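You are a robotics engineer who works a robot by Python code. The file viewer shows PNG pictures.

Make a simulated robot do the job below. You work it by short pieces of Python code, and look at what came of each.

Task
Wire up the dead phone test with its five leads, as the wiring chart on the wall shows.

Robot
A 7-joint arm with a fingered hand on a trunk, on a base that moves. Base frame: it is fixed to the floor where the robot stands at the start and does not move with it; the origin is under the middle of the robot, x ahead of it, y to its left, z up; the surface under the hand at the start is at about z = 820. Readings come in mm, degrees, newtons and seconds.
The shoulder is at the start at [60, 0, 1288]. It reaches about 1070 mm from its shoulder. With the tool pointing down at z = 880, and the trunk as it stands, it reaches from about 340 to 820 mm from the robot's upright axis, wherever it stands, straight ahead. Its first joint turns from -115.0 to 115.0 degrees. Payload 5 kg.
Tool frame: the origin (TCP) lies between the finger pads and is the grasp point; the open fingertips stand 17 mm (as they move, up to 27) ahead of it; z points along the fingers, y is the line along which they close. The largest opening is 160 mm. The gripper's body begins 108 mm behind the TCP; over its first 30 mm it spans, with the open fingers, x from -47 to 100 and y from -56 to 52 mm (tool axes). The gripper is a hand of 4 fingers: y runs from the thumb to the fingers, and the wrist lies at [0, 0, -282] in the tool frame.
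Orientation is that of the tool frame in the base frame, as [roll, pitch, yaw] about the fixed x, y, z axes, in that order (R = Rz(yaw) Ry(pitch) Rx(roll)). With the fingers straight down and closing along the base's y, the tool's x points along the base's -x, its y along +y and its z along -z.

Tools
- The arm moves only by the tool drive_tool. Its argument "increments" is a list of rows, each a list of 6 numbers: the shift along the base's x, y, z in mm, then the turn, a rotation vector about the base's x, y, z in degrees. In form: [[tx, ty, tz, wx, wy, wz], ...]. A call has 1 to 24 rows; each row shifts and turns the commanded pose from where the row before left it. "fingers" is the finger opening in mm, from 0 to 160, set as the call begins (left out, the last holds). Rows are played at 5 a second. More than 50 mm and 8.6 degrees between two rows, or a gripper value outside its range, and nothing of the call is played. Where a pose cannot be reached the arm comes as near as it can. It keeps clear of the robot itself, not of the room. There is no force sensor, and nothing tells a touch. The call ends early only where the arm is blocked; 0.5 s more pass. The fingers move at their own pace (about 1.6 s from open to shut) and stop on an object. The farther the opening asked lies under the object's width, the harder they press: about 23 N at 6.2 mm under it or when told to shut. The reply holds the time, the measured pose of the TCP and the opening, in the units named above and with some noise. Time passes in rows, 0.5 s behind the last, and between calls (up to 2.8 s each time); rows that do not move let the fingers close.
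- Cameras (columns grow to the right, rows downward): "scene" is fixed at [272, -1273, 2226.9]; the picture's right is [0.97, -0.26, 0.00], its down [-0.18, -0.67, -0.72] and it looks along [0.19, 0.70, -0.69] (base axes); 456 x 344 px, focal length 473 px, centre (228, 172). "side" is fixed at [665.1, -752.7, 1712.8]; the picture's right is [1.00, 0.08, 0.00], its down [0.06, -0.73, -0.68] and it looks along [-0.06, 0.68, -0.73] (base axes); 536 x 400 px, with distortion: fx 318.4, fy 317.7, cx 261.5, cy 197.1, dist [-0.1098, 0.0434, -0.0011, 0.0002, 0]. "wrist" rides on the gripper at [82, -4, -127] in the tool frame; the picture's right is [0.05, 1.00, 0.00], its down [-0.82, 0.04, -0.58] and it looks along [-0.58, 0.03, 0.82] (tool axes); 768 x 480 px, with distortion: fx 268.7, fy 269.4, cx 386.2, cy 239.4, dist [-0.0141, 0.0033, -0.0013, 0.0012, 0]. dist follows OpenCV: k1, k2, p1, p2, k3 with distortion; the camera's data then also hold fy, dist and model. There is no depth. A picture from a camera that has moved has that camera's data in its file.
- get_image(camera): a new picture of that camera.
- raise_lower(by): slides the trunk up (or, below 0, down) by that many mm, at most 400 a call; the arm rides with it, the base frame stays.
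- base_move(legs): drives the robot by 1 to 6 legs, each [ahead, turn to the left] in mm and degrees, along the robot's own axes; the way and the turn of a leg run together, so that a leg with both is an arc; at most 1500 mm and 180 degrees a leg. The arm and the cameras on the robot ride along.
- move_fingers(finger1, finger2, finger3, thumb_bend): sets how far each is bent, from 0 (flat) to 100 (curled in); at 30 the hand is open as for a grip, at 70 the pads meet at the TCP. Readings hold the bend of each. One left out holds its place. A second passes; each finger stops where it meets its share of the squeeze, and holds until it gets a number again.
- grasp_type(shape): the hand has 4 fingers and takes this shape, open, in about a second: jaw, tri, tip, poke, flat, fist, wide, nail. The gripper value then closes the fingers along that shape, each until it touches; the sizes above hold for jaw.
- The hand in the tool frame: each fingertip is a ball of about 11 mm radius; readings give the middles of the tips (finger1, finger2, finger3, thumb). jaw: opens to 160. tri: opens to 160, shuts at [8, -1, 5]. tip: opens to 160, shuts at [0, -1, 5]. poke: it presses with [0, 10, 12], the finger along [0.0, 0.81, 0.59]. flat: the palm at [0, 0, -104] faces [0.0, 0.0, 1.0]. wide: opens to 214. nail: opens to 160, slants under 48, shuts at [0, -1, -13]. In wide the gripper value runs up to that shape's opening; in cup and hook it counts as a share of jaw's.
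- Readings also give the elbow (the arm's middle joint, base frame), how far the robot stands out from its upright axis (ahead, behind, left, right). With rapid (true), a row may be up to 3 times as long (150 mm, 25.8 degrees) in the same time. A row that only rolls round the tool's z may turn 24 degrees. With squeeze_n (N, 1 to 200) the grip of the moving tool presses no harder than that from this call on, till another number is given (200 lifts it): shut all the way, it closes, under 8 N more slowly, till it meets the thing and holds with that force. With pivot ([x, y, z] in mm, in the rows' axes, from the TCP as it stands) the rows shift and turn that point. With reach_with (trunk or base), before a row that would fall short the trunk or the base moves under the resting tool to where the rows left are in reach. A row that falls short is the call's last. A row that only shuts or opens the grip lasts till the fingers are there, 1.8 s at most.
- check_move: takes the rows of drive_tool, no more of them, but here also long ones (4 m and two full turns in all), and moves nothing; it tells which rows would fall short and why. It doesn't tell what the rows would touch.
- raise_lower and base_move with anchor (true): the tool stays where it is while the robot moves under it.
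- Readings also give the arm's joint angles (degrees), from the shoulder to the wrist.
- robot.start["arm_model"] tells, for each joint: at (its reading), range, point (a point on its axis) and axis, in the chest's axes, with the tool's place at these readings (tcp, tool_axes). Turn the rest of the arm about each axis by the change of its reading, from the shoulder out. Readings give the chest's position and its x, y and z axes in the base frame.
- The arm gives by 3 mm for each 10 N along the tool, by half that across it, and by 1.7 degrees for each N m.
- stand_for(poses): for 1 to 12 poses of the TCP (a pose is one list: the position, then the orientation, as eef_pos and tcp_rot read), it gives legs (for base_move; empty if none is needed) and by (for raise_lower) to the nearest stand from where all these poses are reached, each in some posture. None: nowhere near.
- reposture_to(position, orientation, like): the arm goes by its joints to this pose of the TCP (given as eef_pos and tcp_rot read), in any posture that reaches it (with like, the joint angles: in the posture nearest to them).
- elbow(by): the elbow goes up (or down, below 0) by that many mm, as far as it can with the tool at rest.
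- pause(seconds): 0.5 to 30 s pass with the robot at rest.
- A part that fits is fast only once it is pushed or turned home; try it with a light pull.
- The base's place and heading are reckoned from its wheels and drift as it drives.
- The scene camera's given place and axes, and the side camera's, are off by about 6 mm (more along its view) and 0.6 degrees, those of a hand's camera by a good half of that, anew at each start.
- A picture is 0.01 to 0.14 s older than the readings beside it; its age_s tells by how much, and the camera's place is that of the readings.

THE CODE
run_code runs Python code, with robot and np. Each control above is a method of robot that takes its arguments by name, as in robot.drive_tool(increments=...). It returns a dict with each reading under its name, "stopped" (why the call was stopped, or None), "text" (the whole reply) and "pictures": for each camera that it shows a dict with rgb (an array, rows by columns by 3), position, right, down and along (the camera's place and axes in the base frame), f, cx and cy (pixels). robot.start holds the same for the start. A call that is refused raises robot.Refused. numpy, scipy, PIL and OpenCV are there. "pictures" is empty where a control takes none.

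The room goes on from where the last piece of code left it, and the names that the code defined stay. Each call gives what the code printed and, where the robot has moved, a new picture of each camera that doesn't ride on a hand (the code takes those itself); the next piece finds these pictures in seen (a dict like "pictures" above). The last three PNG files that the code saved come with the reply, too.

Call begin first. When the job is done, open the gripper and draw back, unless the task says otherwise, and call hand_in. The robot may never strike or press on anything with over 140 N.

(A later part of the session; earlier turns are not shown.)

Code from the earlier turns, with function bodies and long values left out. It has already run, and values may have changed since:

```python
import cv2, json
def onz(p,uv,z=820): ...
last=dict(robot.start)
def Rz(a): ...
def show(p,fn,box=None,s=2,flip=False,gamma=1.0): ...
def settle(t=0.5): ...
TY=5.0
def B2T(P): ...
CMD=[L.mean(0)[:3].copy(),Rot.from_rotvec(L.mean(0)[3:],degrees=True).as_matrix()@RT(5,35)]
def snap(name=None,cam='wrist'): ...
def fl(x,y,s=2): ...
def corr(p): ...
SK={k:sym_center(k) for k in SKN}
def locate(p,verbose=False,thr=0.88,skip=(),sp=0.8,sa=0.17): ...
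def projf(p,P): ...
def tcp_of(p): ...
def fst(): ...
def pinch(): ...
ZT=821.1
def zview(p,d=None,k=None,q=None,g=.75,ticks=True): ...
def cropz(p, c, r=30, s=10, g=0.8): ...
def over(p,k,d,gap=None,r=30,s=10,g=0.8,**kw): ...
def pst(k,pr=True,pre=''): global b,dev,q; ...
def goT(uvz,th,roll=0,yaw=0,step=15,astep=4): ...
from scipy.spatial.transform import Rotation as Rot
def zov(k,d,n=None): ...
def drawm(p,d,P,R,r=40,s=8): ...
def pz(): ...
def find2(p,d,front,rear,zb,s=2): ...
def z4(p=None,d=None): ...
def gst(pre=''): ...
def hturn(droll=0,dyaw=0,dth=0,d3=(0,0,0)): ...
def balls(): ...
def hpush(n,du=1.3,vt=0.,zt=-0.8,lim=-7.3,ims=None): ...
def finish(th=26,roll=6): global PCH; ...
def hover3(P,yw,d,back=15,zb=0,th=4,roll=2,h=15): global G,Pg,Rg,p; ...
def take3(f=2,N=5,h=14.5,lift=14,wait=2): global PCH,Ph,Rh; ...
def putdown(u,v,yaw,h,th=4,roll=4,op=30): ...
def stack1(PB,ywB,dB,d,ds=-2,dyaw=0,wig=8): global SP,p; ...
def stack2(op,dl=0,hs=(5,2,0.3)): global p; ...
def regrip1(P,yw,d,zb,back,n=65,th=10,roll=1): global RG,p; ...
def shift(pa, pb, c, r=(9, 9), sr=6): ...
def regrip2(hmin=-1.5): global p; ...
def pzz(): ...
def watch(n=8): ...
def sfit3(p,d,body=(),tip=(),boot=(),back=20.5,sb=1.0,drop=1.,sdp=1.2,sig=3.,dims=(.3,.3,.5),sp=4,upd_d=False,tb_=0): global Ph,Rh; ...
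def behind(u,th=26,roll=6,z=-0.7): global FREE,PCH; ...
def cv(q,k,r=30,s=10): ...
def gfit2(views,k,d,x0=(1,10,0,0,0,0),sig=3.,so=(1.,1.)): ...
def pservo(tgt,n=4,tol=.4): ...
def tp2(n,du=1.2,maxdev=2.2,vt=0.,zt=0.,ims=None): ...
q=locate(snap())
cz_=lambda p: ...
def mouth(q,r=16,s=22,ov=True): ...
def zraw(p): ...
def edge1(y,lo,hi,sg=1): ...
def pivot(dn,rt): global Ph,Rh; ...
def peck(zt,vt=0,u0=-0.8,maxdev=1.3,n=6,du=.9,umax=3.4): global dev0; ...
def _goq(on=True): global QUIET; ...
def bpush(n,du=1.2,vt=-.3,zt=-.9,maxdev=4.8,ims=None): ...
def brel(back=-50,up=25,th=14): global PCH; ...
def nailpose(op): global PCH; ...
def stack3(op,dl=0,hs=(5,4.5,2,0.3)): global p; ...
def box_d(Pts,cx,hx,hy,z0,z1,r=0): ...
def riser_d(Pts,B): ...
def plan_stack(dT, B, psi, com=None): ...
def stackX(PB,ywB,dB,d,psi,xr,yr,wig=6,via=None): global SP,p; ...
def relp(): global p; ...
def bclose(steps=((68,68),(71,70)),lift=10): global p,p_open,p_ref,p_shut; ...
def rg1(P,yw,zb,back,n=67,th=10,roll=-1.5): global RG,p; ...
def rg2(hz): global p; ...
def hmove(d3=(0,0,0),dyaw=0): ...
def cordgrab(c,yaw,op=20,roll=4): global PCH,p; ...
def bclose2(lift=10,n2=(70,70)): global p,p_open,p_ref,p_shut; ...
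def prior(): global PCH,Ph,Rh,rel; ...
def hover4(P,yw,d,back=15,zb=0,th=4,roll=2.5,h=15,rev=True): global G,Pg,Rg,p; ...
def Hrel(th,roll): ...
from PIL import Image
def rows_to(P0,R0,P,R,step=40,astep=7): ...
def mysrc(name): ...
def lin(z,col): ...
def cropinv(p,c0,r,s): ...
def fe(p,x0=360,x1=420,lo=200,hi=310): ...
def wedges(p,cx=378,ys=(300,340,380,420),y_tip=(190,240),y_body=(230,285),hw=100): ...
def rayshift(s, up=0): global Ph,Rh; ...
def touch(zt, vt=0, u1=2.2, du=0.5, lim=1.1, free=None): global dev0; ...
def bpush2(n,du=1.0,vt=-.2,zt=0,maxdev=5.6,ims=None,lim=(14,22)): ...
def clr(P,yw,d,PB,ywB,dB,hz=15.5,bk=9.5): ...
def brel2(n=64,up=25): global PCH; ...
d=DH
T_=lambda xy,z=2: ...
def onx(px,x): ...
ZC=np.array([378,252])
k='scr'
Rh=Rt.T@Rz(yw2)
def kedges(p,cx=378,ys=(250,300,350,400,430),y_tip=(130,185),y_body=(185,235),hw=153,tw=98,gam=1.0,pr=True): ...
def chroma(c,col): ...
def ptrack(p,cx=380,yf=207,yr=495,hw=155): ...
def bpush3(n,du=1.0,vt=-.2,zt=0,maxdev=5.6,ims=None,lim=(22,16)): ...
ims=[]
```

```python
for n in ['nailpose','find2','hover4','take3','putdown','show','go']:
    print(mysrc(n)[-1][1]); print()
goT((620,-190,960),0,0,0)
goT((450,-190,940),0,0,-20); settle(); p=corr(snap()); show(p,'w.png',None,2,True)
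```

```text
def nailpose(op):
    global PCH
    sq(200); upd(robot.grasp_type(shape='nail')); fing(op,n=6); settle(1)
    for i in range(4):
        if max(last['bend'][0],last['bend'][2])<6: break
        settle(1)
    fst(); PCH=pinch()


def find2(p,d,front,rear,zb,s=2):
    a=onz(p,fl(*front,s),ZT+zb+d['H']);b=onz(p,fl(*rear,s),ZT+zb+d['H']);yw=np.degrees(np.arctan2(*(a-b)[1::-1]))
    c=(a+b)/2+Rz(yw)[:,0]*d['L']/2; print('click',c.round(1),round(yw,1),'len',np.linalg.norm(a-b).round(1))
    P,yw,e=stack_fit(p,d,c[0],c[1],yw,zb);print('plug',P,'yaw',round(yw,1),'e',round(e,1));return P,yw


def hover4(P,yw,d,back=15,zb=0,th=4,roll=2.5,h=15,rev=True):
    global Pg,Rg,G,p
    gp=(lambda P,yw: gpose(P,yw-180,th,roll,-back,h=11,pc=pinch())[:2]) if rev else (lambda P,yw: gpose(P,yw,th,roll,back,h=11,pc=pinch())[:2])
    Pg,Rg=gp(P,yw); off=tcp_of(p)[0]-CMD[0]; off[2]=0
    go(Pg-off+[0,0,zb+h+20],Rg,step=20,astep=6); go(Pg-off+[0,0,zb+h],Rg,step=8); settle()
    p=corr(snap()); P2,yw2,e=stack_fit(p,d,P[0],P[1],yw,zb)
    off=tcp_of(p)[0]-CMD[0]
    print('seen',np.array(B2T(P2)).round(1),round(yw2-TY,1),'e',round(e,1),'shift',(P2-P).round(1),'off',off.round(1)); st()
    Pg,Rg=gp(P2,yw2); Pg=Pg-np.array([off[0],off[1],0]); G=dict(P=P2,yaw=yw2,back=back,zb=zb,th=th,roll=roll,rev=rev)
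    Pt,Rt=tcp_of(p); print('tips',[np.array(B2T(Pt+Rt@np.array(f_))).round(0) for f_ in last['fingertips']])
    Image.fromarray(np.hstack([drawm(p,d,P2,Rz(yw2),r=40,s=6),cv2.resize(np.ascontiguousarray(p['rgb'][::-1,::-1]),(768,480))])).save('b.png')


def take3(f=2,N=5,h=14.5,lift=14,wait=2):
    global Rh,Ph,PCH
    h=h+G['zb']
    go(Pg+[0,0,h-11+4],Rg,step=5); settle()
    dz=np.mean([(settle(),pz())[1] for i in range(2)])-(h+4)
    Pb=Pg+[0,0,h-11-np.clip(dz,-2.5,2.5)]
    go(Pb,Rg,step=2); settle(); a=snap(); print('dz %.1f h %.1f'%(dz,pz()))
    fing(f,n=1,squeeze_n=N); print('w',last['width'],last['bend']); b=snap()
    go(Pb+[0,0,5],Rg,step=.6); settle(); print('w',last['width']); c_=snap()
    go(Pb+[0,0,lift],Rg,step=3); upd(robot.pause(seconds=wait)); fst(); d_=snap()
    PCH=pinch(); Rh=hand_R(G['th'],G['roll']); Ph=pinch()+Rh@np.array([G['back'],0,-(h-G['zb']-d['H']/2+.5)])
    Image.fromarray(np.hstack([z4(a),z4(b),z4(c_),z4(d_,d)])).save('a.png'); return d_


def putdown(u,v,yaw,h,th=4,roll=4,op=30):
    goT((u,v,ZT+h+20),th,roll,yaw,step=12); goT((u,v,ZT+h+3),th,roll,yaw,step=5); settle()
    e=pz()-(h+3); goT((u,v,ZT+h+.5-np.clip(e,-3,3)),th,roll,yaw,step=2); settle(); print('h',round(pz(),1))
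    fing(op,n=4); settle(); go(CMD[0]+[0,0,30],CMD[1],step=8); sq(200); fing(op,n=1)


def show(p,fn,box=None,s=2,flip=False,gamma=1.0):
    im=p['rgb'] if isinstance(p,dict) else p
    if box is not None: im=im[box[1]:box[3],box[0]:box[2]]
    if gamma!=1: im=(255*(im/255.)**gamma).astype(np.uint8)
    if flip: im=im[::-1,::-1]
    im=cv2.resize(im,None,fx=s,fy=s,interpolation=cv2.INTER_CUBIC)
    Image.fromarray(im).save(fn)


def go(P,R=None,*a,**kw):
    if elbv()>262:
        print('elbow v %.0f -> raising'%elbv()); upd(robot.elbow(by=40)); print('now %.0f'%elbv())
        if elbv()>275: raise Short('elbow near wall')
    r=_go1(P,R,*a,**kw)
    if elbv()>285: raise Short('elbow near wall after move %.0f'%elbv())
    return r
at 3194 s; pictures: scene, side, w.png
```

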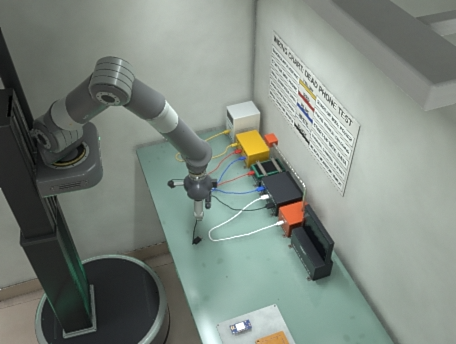

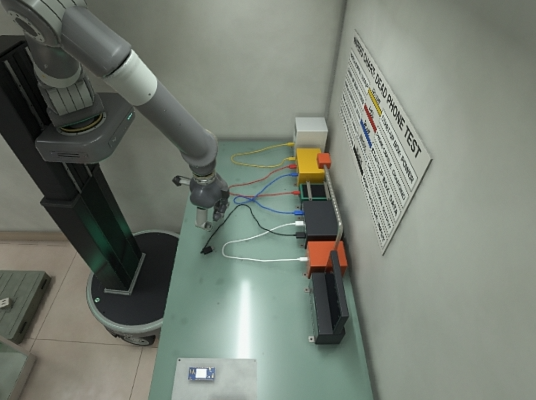

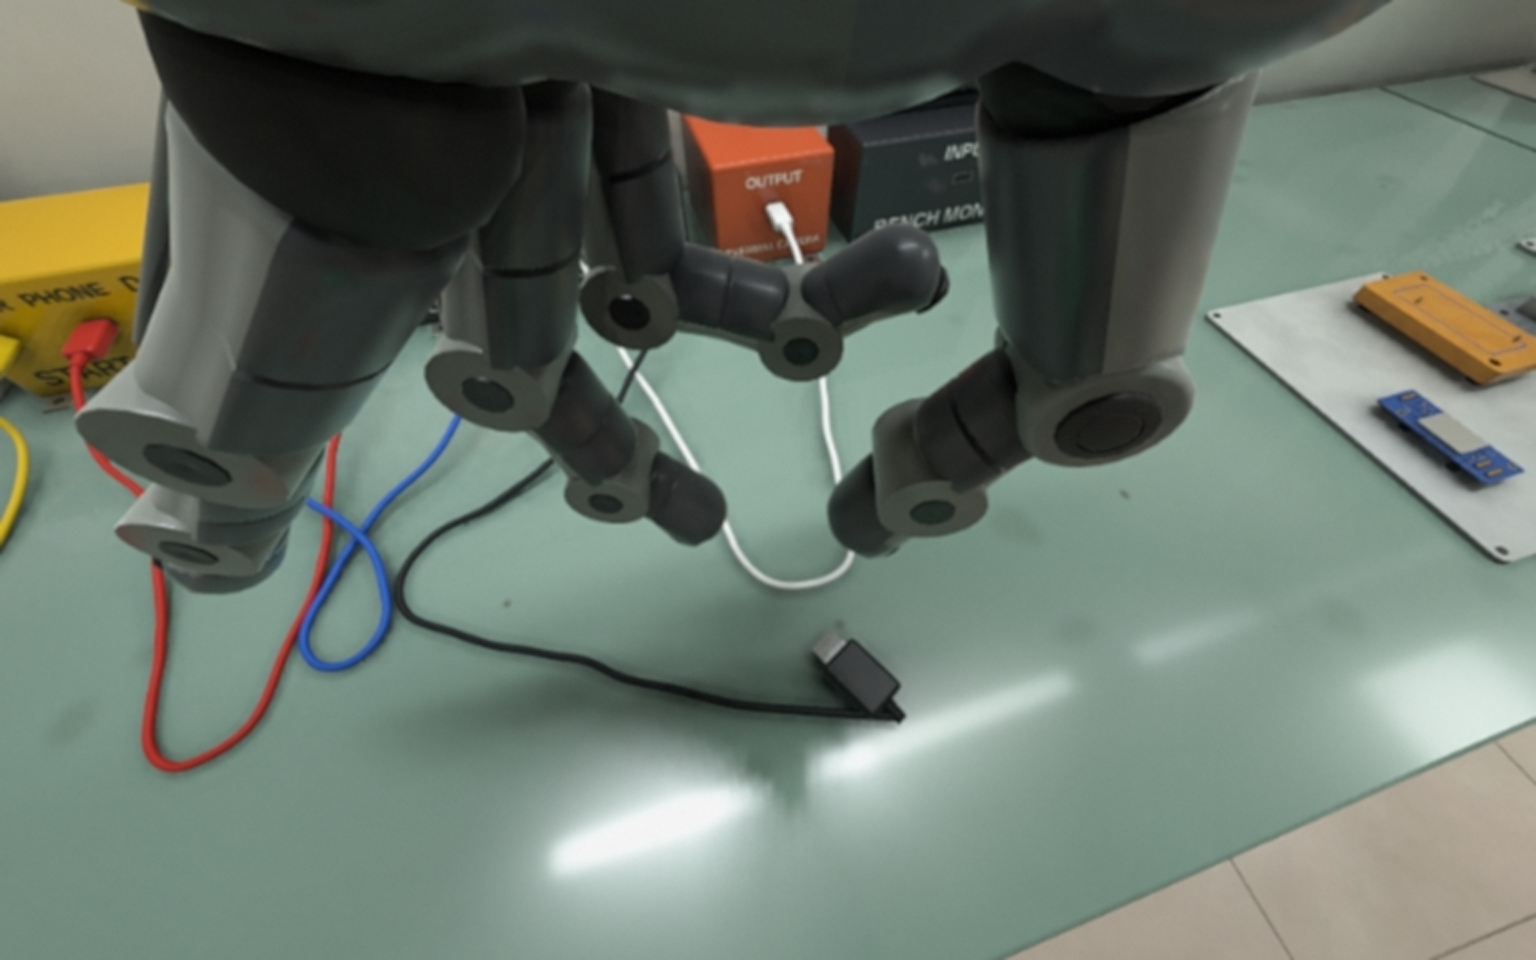

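```python
P,yw=find2(p,d,(845,648),(888,695),0)
print(np.round(B2T(P),1),yw-TY)
for pt in [(903,718),(860,712),(800,709),(700,698),(600,668),(420,625),(400,590),(440,530),(550,465)]:
    print(pt,np.round(B2T(onz(p,fl(*pt,2),ZT+2.5)),0))
pB=p
Image.fromarray(np.hstack([drawm(p,d,P,Rz(yw),r=45,s=8),cropz(p,projf(p,P[None])[0],45,8,.7)[0]])).save('a.png')
```

```text
click [ 457.1 -180.4  832.1] 27.6 len 26.2
plug [ 455.52 -176.96  826.4 ] yaw 31.3 e 4.7
[ 438.4 -216.   826.4] 26.27199941777541
(903, 718) [ 404. -235.  824.]
(860, 712) [ 412. -218.  824.]
(800, 709) [ 421. -193.  824.]
(700, 698) [ 438. -153.  824.]
(600, 668) [ 465. -112.  824.]
(420, 625) [510. -31. 824.]
(400, 590) [532. -20. 824.]
(440, 530) [563. -38. 824.]
(550, 465) [589. -98. 824.]
at 3194 s; pictures: a.png
```

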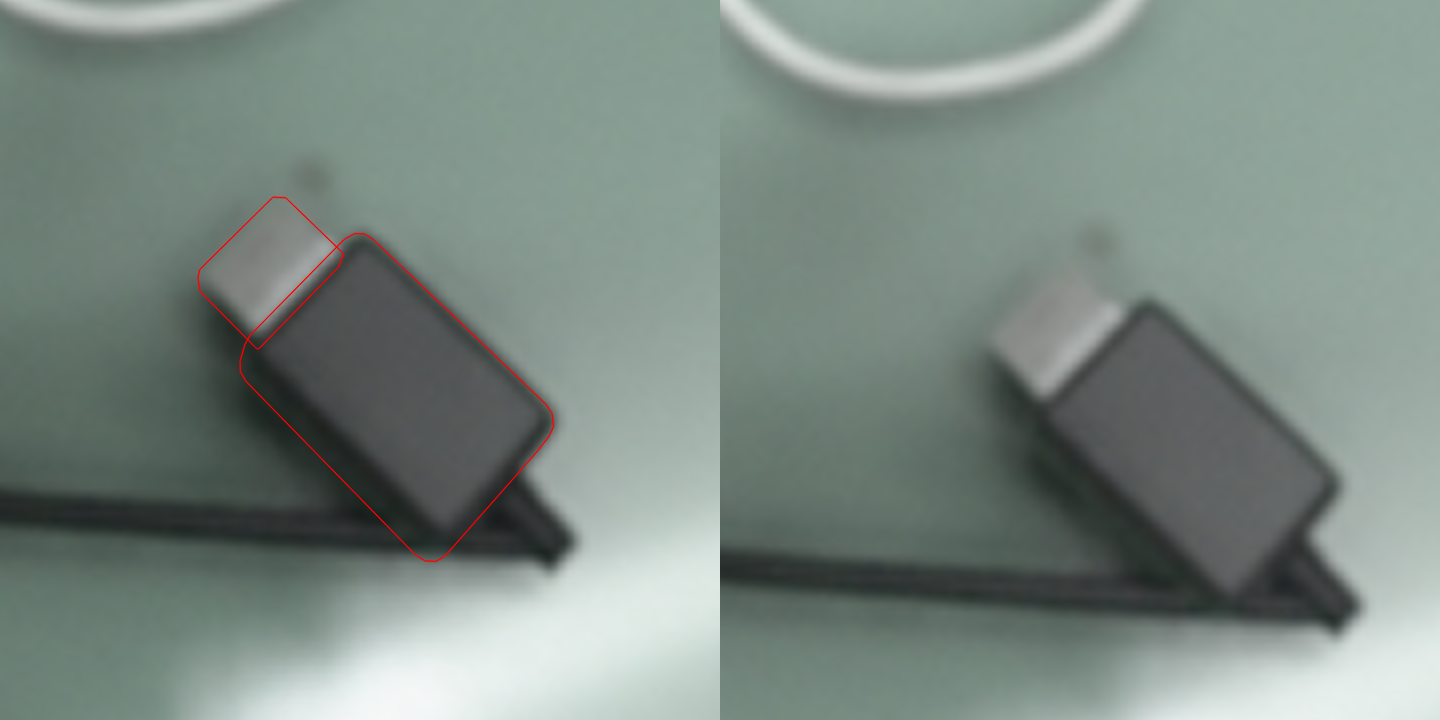

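```python
k='mon'
nailpose(29)
hover4(P,yw,d,17,0,th=12,roll=5,rev=False)
show(p,'w.png',None,2,True)
```

```text
z [466.8, -149.6, 947.0] w 30.6 [1.0, 68.0, 2.0, 53.0] [[29.9, 125.2, -14.6], [0.0, 24.8, -11.9], [-29.1, 124.1, -14.6], [-0.3, -28.2, -14.0]]
seen [ 437.5 -215.2  826.4] 26.6 e 2.9 shift [-1.   0.7  0. ] off [0.3 0.8 2.9]
t 3203.8 pos [442.8, -183.9, 837.0] rot [174.5, 11.5, -149.4] w 30.6 J [65.9, 60.7, 33.7, 120.6, -74.1, 20.6, -105.0] elb [225.8, -314.7, 1451.4] chest [0.0, 0.3, 1292.3]
tips [array([ 339., -124.,  857.]), array([ 410., -200.,  851.]), array([ 391., -100.,  869.]), array([ 434., -247.,  849.])]
at 3204 s; pictures: scene, side, b.png, w.png
```

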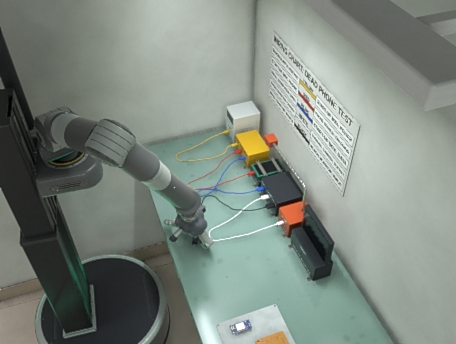

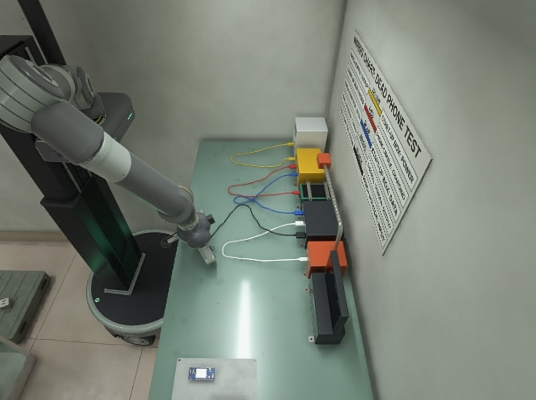

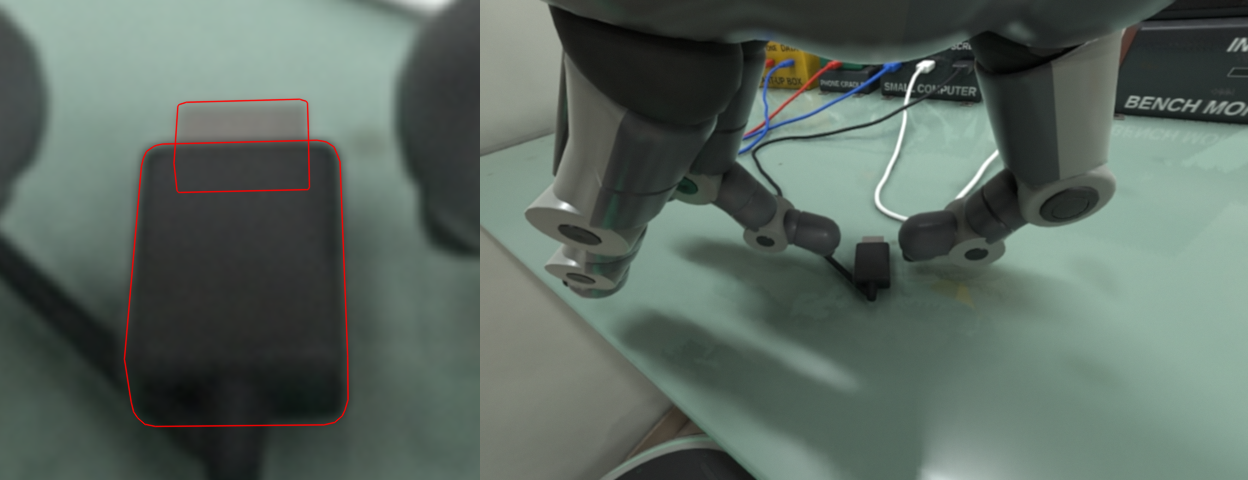

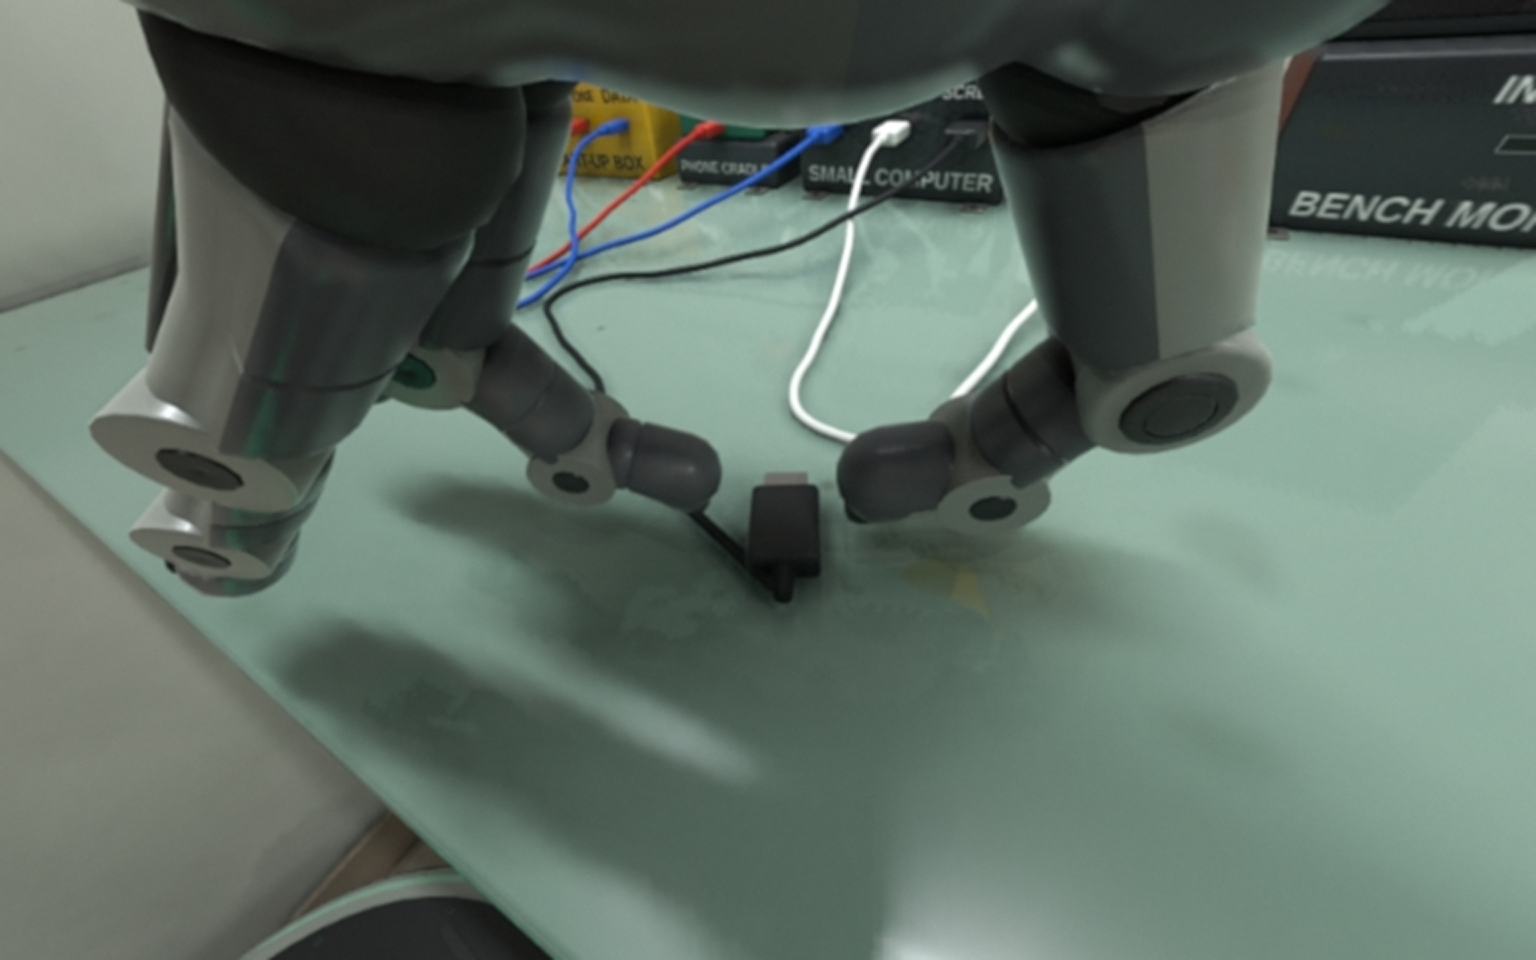

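```python
p=take3(4,5,16); show(p,'w.png',None,2,True)
```

```text
dz 1.5 h 15.6
w 14.3 [11.0, 73.0, 11.0, 56.0]
w 13.2
  z [443.5, -182.5, 838.7] w 13.2 [20.0, 73.0, 22.0, 56.0] [[30.5, 102.8, 1.8], [0.0, 14.4, -11.9], [-30.0, 101.1, 0.9], [0.1, -21.6, -13.9]]
at 3214 s; pictures: scene, side, a.png, w.png
```

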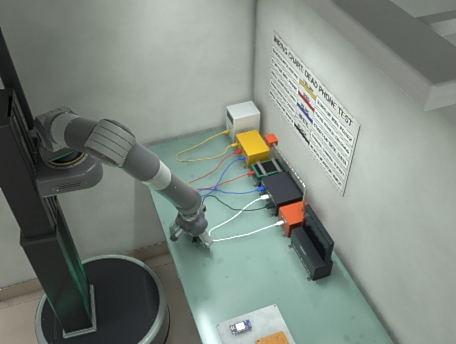

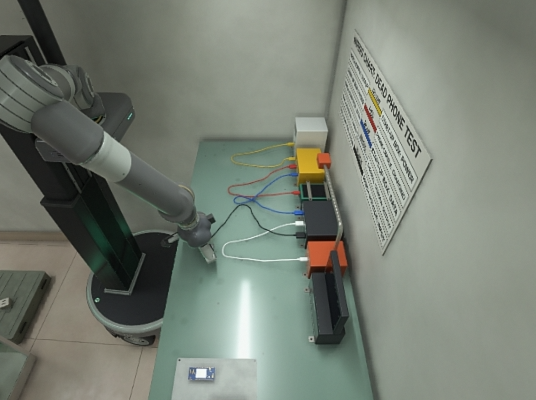

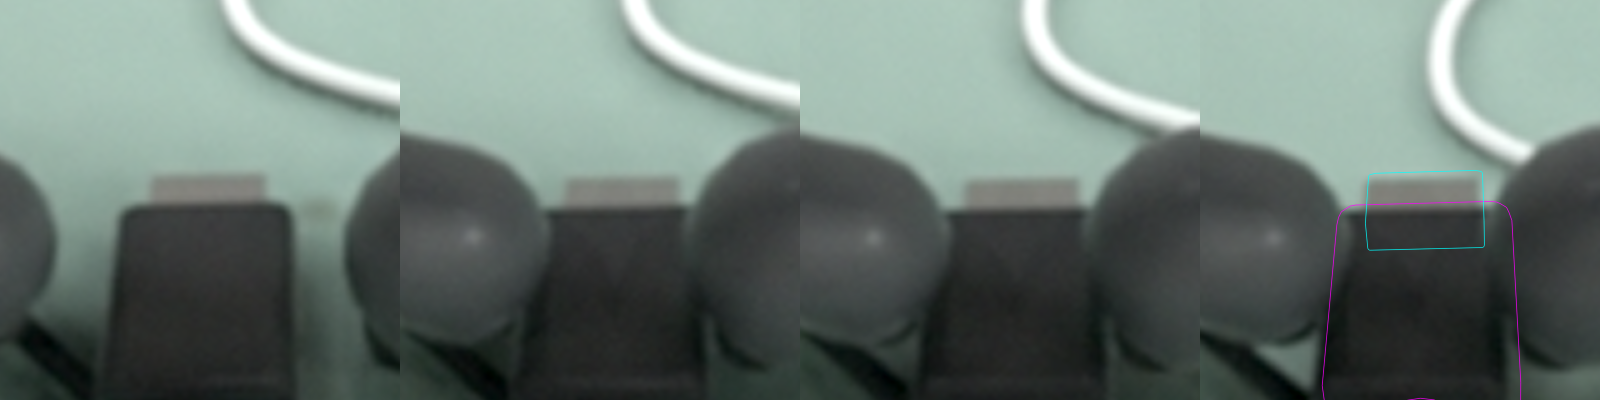

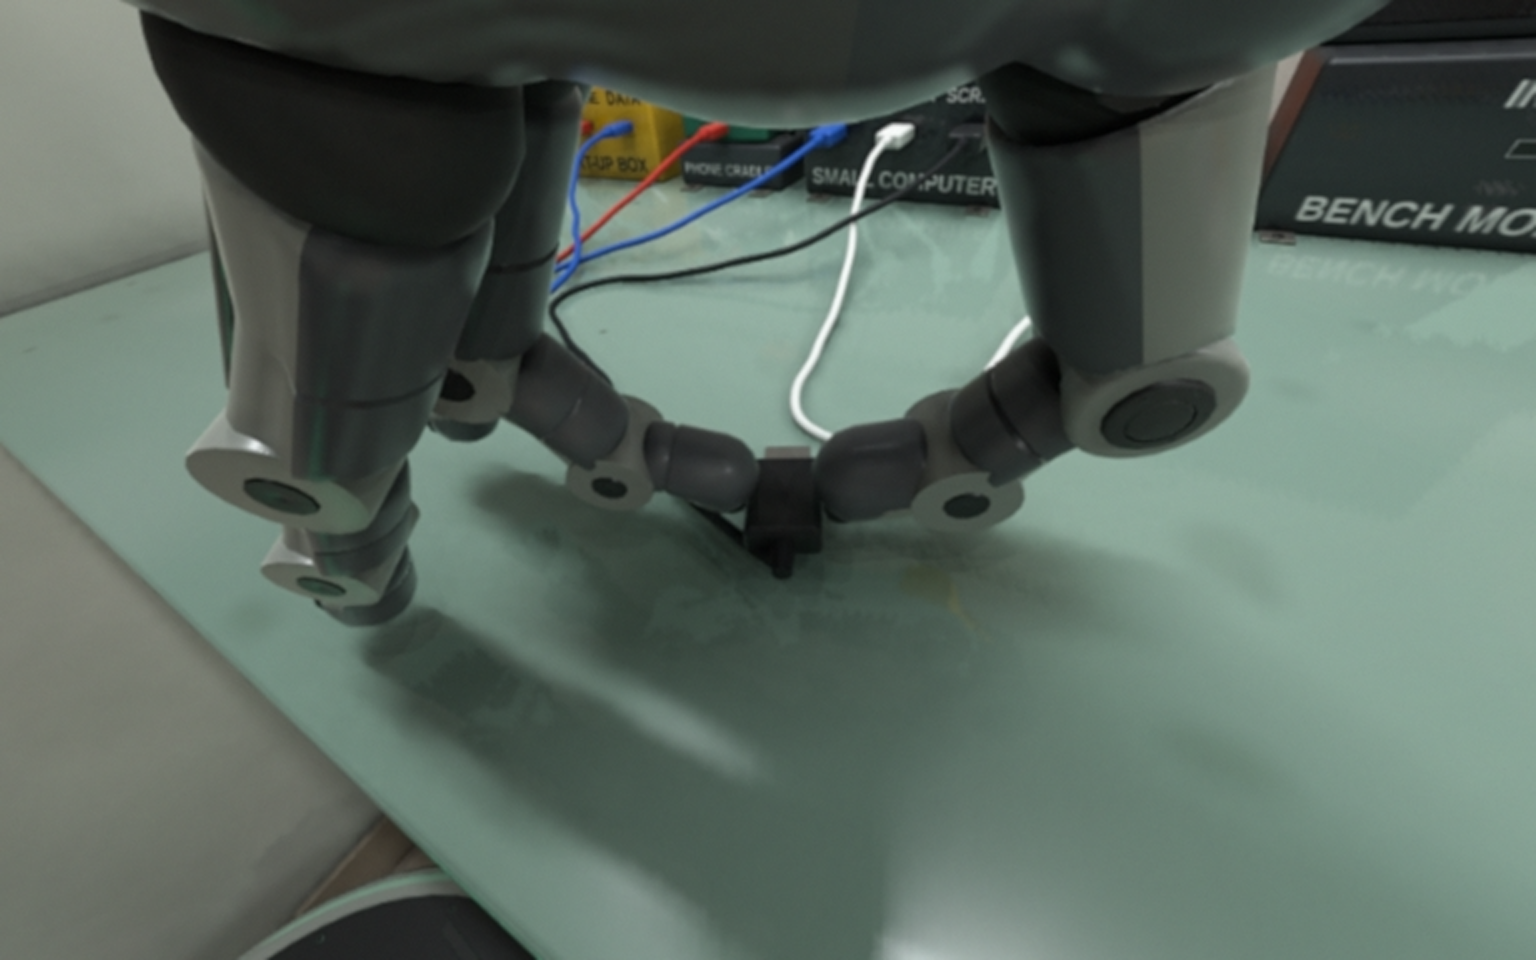

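```python
ims=[z4(p)]
goT((425,-230,885),12,5,26,step=6); goT((460,-300,895),12,5,15,step=8,astep=3); settle(); p=corr(snap()); ims.append(z4(p)); fst()
goT((560,-335,915),12,5,0,step=8,astep=3); settle(); p=corr(snap()); ims.append(z4(p)); fst()
Image.fromarray(np.hstack(ims)).save('a.png'); show(p,'w.png',None,2,True)
```

```text
z [486.7, -253.6, 885.2] w 13.2 [20.0, 73.0, 22.0, 56.0] [[30.5, 102.8, 1.8], [0.0, 14.4, -11.9], [-30.0, 101.1, 0.9], [0.1, -21.6, -13.9]]
  z [592.2, -279.6, 904.6] w 13.2 [20.0, 73.0, 22.0, 56.0] [[30.5, 102.8, 1.8], [0.0, 14.4, -11.9], [-30.0, 101.1, 0.9], [0.1, -21.6, -13.9]]
at 3223 s; pictures: scene, side, a.png, w.png
```

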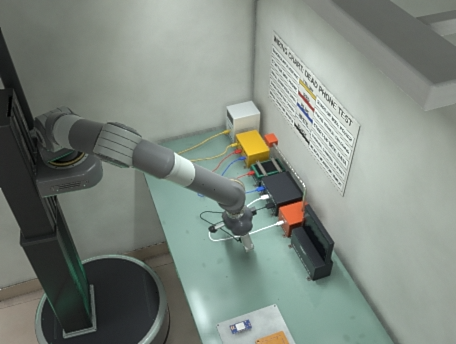

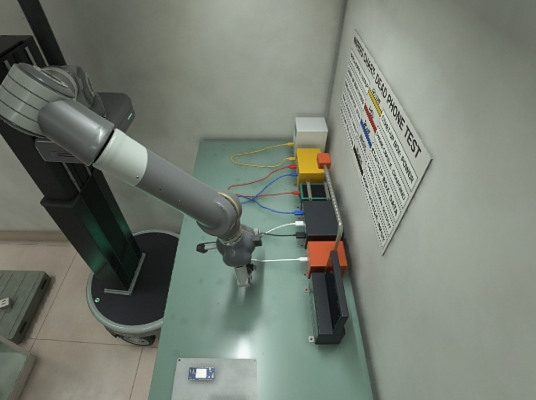

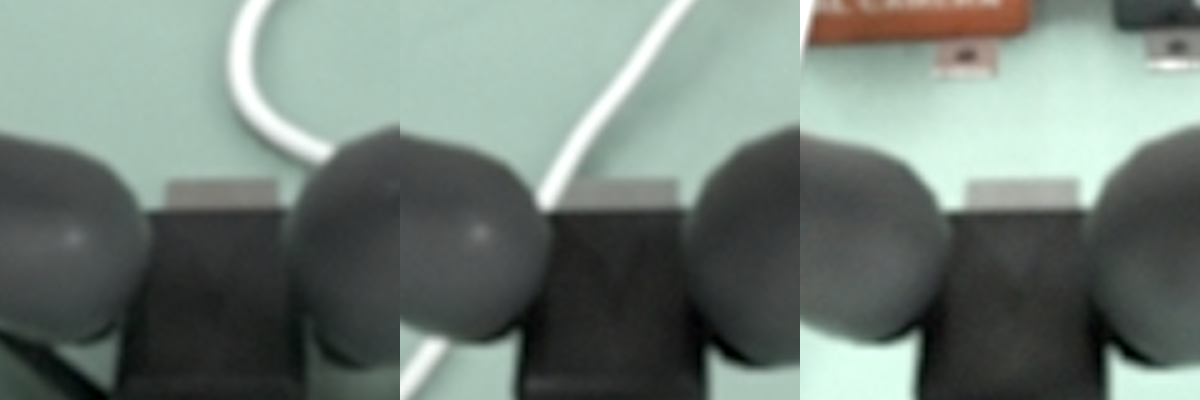

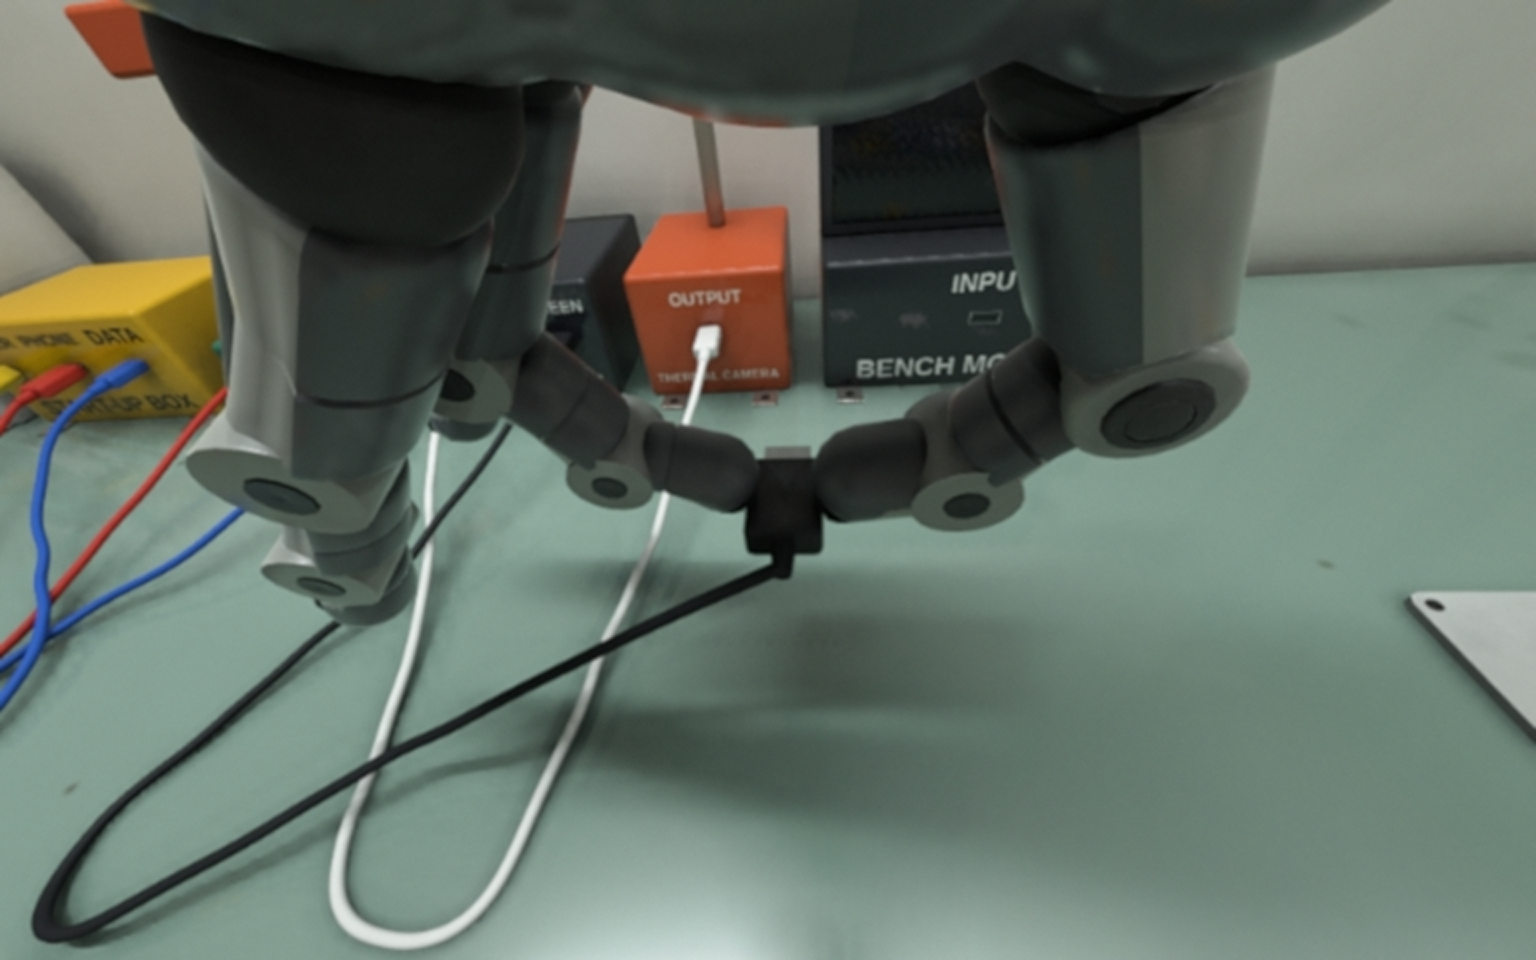

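```python
q=locate(snap()); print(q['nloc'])
def onu(p,uv,u):
    a=onz(p,uv,900.); c=np.array(p['position']); r=a-c; cu=np.array(B2T(c)); ru=np.array(B2T(a))-cu
    return cu+ru*(u-cu[0])/ru[0]
for nm,pt in [('thm TL',(626,279)),('thm TR',(789,268)),('mon TL',(824,264))]: print(nm,onu(q,fl(*pt,2),745.2).round(1))
for nm,pt in [('thm BL',(661,215)),('thm BR',(787,207)),('post',(716,226)),('screen L',(822,236)),('screen M',(1000,227))]: print(nm,np.round(B2T(onz(q,fl(*pt,2),901)),1))
im=cv2.resize(np.ascontiguousarray(q['rgb'][::-1,::-1]),None,fx=2,fy=2,interpolation=cv2.INTER_CUBIC)[90:420,590:1040]
Image.fromarray(cv2.resize(im,None,fx=3,fy=3,interpolation=cv2.INTER_CUBIC)).save('a.png')
print(mysrc('_go1')[-1][1] if mysrc('_go1') else ''); print([s[1] for s in mysrc('go')][-2]); print(mysrc('pz')[-1][1]); print(mysrc('fing')[-1][1])
```

```text
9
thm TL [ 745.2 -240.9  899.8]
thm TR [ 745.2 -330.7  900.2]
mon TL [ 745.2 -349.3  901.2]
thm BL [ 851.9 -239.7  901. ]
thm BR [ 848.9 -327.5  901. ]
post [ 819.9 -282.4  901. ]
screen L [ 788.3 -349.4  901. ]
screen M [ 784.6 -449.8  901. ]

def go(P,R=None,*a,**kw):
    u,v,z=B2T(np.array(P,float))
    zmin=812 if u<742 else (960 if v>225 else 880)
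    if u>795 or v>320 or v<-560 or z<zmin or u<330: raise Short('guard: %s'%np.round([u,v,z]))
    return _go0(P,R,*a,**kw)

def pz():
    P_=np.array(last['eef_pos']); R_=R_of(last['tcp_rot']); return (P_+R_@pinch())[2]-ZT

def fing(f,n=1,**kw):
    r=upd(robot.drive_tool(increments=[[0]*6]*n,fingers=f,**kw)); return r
at 3223 s; pictures: a.png
```

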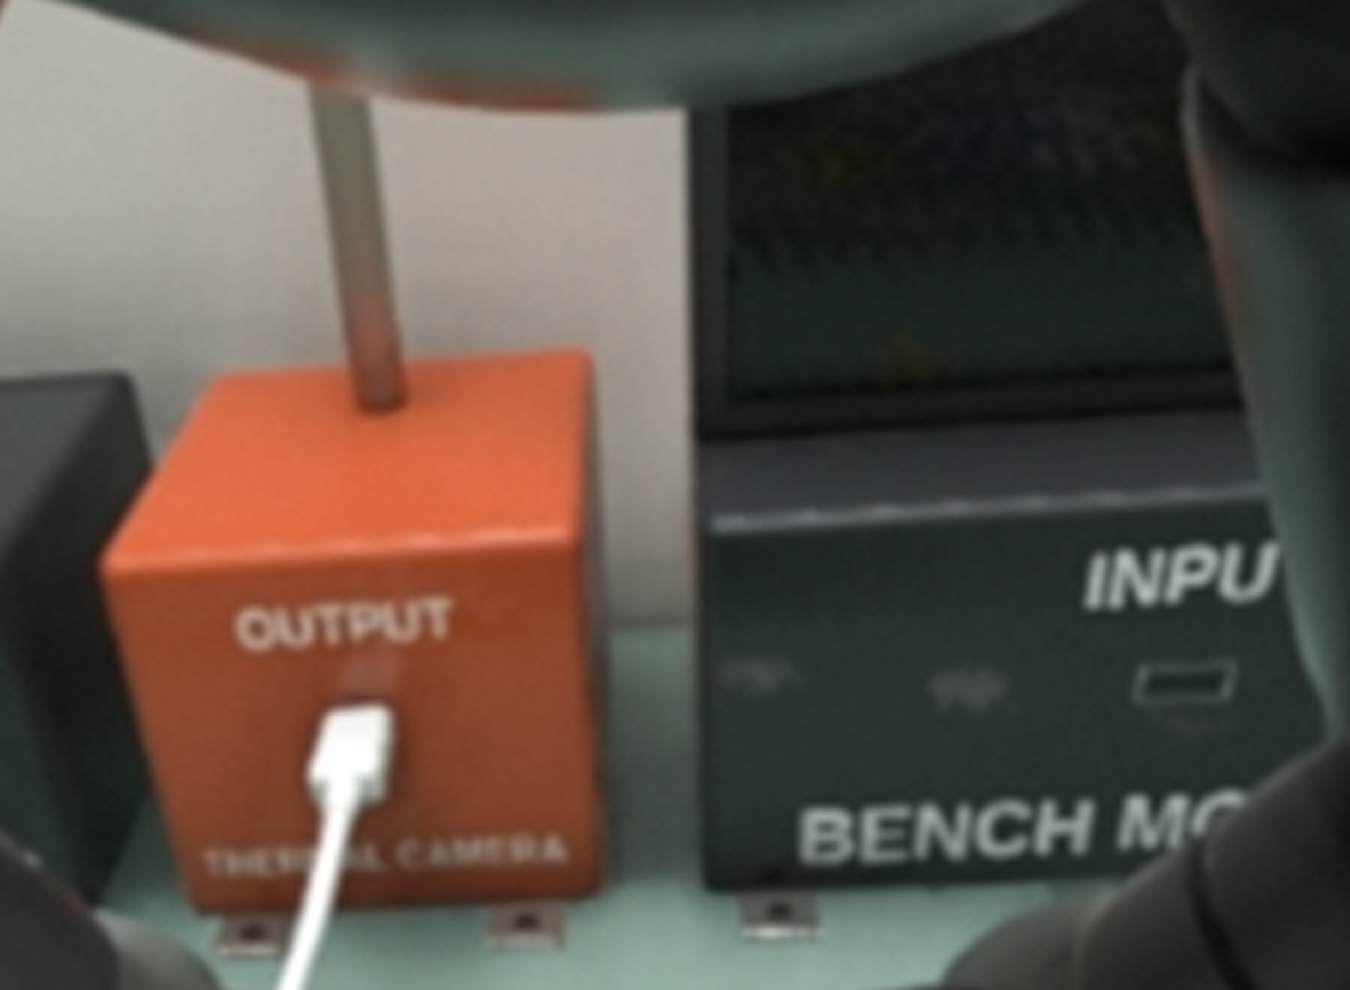

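```python
ZC0=ZC.copy() if hasattr(ZC,'copy') else list(ZC); print(ZC)
ZC=np.array([375,232]); PCH=pinch()
Ph=pinch()+Rh@np.array([15.0,0,-10.3])
Image.fromarray(np.hstack([zview(q,g=.5),zview(q,d,g=.5)])).save('a.png')
```

```text
[378 252]
at 3223 s; pictures: a.png
```

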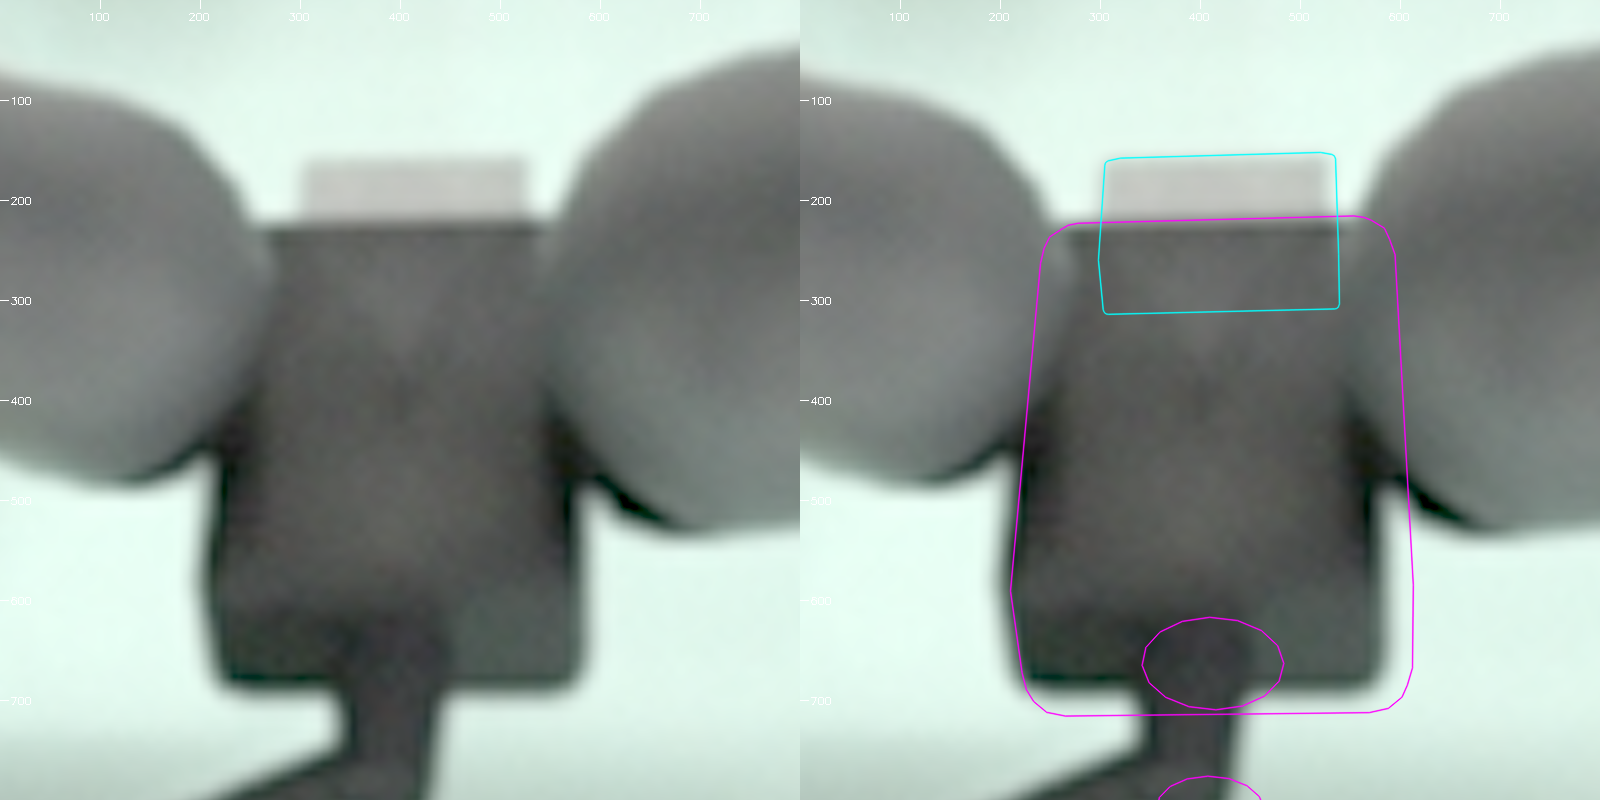

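```python
RhN=Rh.copy()
sfit3(q,d,[(204,520),(198,580),(212,660),(590,520),(590,600),(587,660),(320,221),(400,221),(480,220),(270,694),(520,694)],[(320,156),(420,156),(500,155),(299,190),(531,190)],back=16,sb=3,drop=10.5,sdp=1.5,sp=5)
Image.fromarray(zview(q,d,g=.5)).save('a.png')
goT((640,-290,935),12,5,0,step=8); goT((705,-272,935),12,5,0,step=6); settle(); q=locate(snap()); fst(); show(q,'w.png',None,2,True)
def pplug(q):
    Pt,Rt=tcp_of(q); S=np.array(B2T(Pt+Rt@Ph)); e=Rot.from_matrix(Rz(-TY)@Rt@Rh).as_euler('xyz',degrees=True)
    rear=np.array(B2T(Pt+Rt@(Ph-Rh[:,0]*d['L']-Rh[:,2]*d['H']/2))); fr=np.array(B2T(Pt+Rt@(Ph-Rh[:,2]*d['H']/2)))
    print('shoulder bottom',fr.round(1),'rear bottom',rear.round(1),'rpy',e.round(1),'n',q['nloc'],'tips',[np.round(B2T(Pt+Rt@np.array(f_))).tolist() for f_ in last['fingertips']],'off',np.round(B2T(Pt-CMD[0]),1))
    return fr,rear
pplug(q);
```

```text
res [ 0.  1. -1.  1. -0. -1. -0. -1. -1.  0. -1.  1.  0. -0.  1.  1.] sd [0.95 0.11 0.81 0.89 0.77 0.27] dims [20.31, 10.76, 29.32]
shoulder rel pinch [ 16.81   0.78 -11.58] hand tilt,roll,yaw rel plug [12.5   4.9   1.17]
  z [730.5, -204.9, 925.6] w 13.2 [20.0, 73.0, 22.0, 56.0] [[30.5, 102.8, 1.8], [0.0, 14.4, -11.9], [-30.0, 101.1, 0.9], [0.1, -21.6, -13.9]]
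shoulder bottom [ 723.8 -270.3  920.7] rear bottom [ 694.  -270.   921.2] rpy [ 0.7  0.8 -0.6] n 11 tips [[679.0, -164.0, 928.0], [707.0, -254.0, 939.0], [739.0, -167.0, 941.0], [707.0, -290.0, 937.0]] off [2.1 1.  3.1]
at 3229 s; pictures: scene, side, a.png, w.png
```

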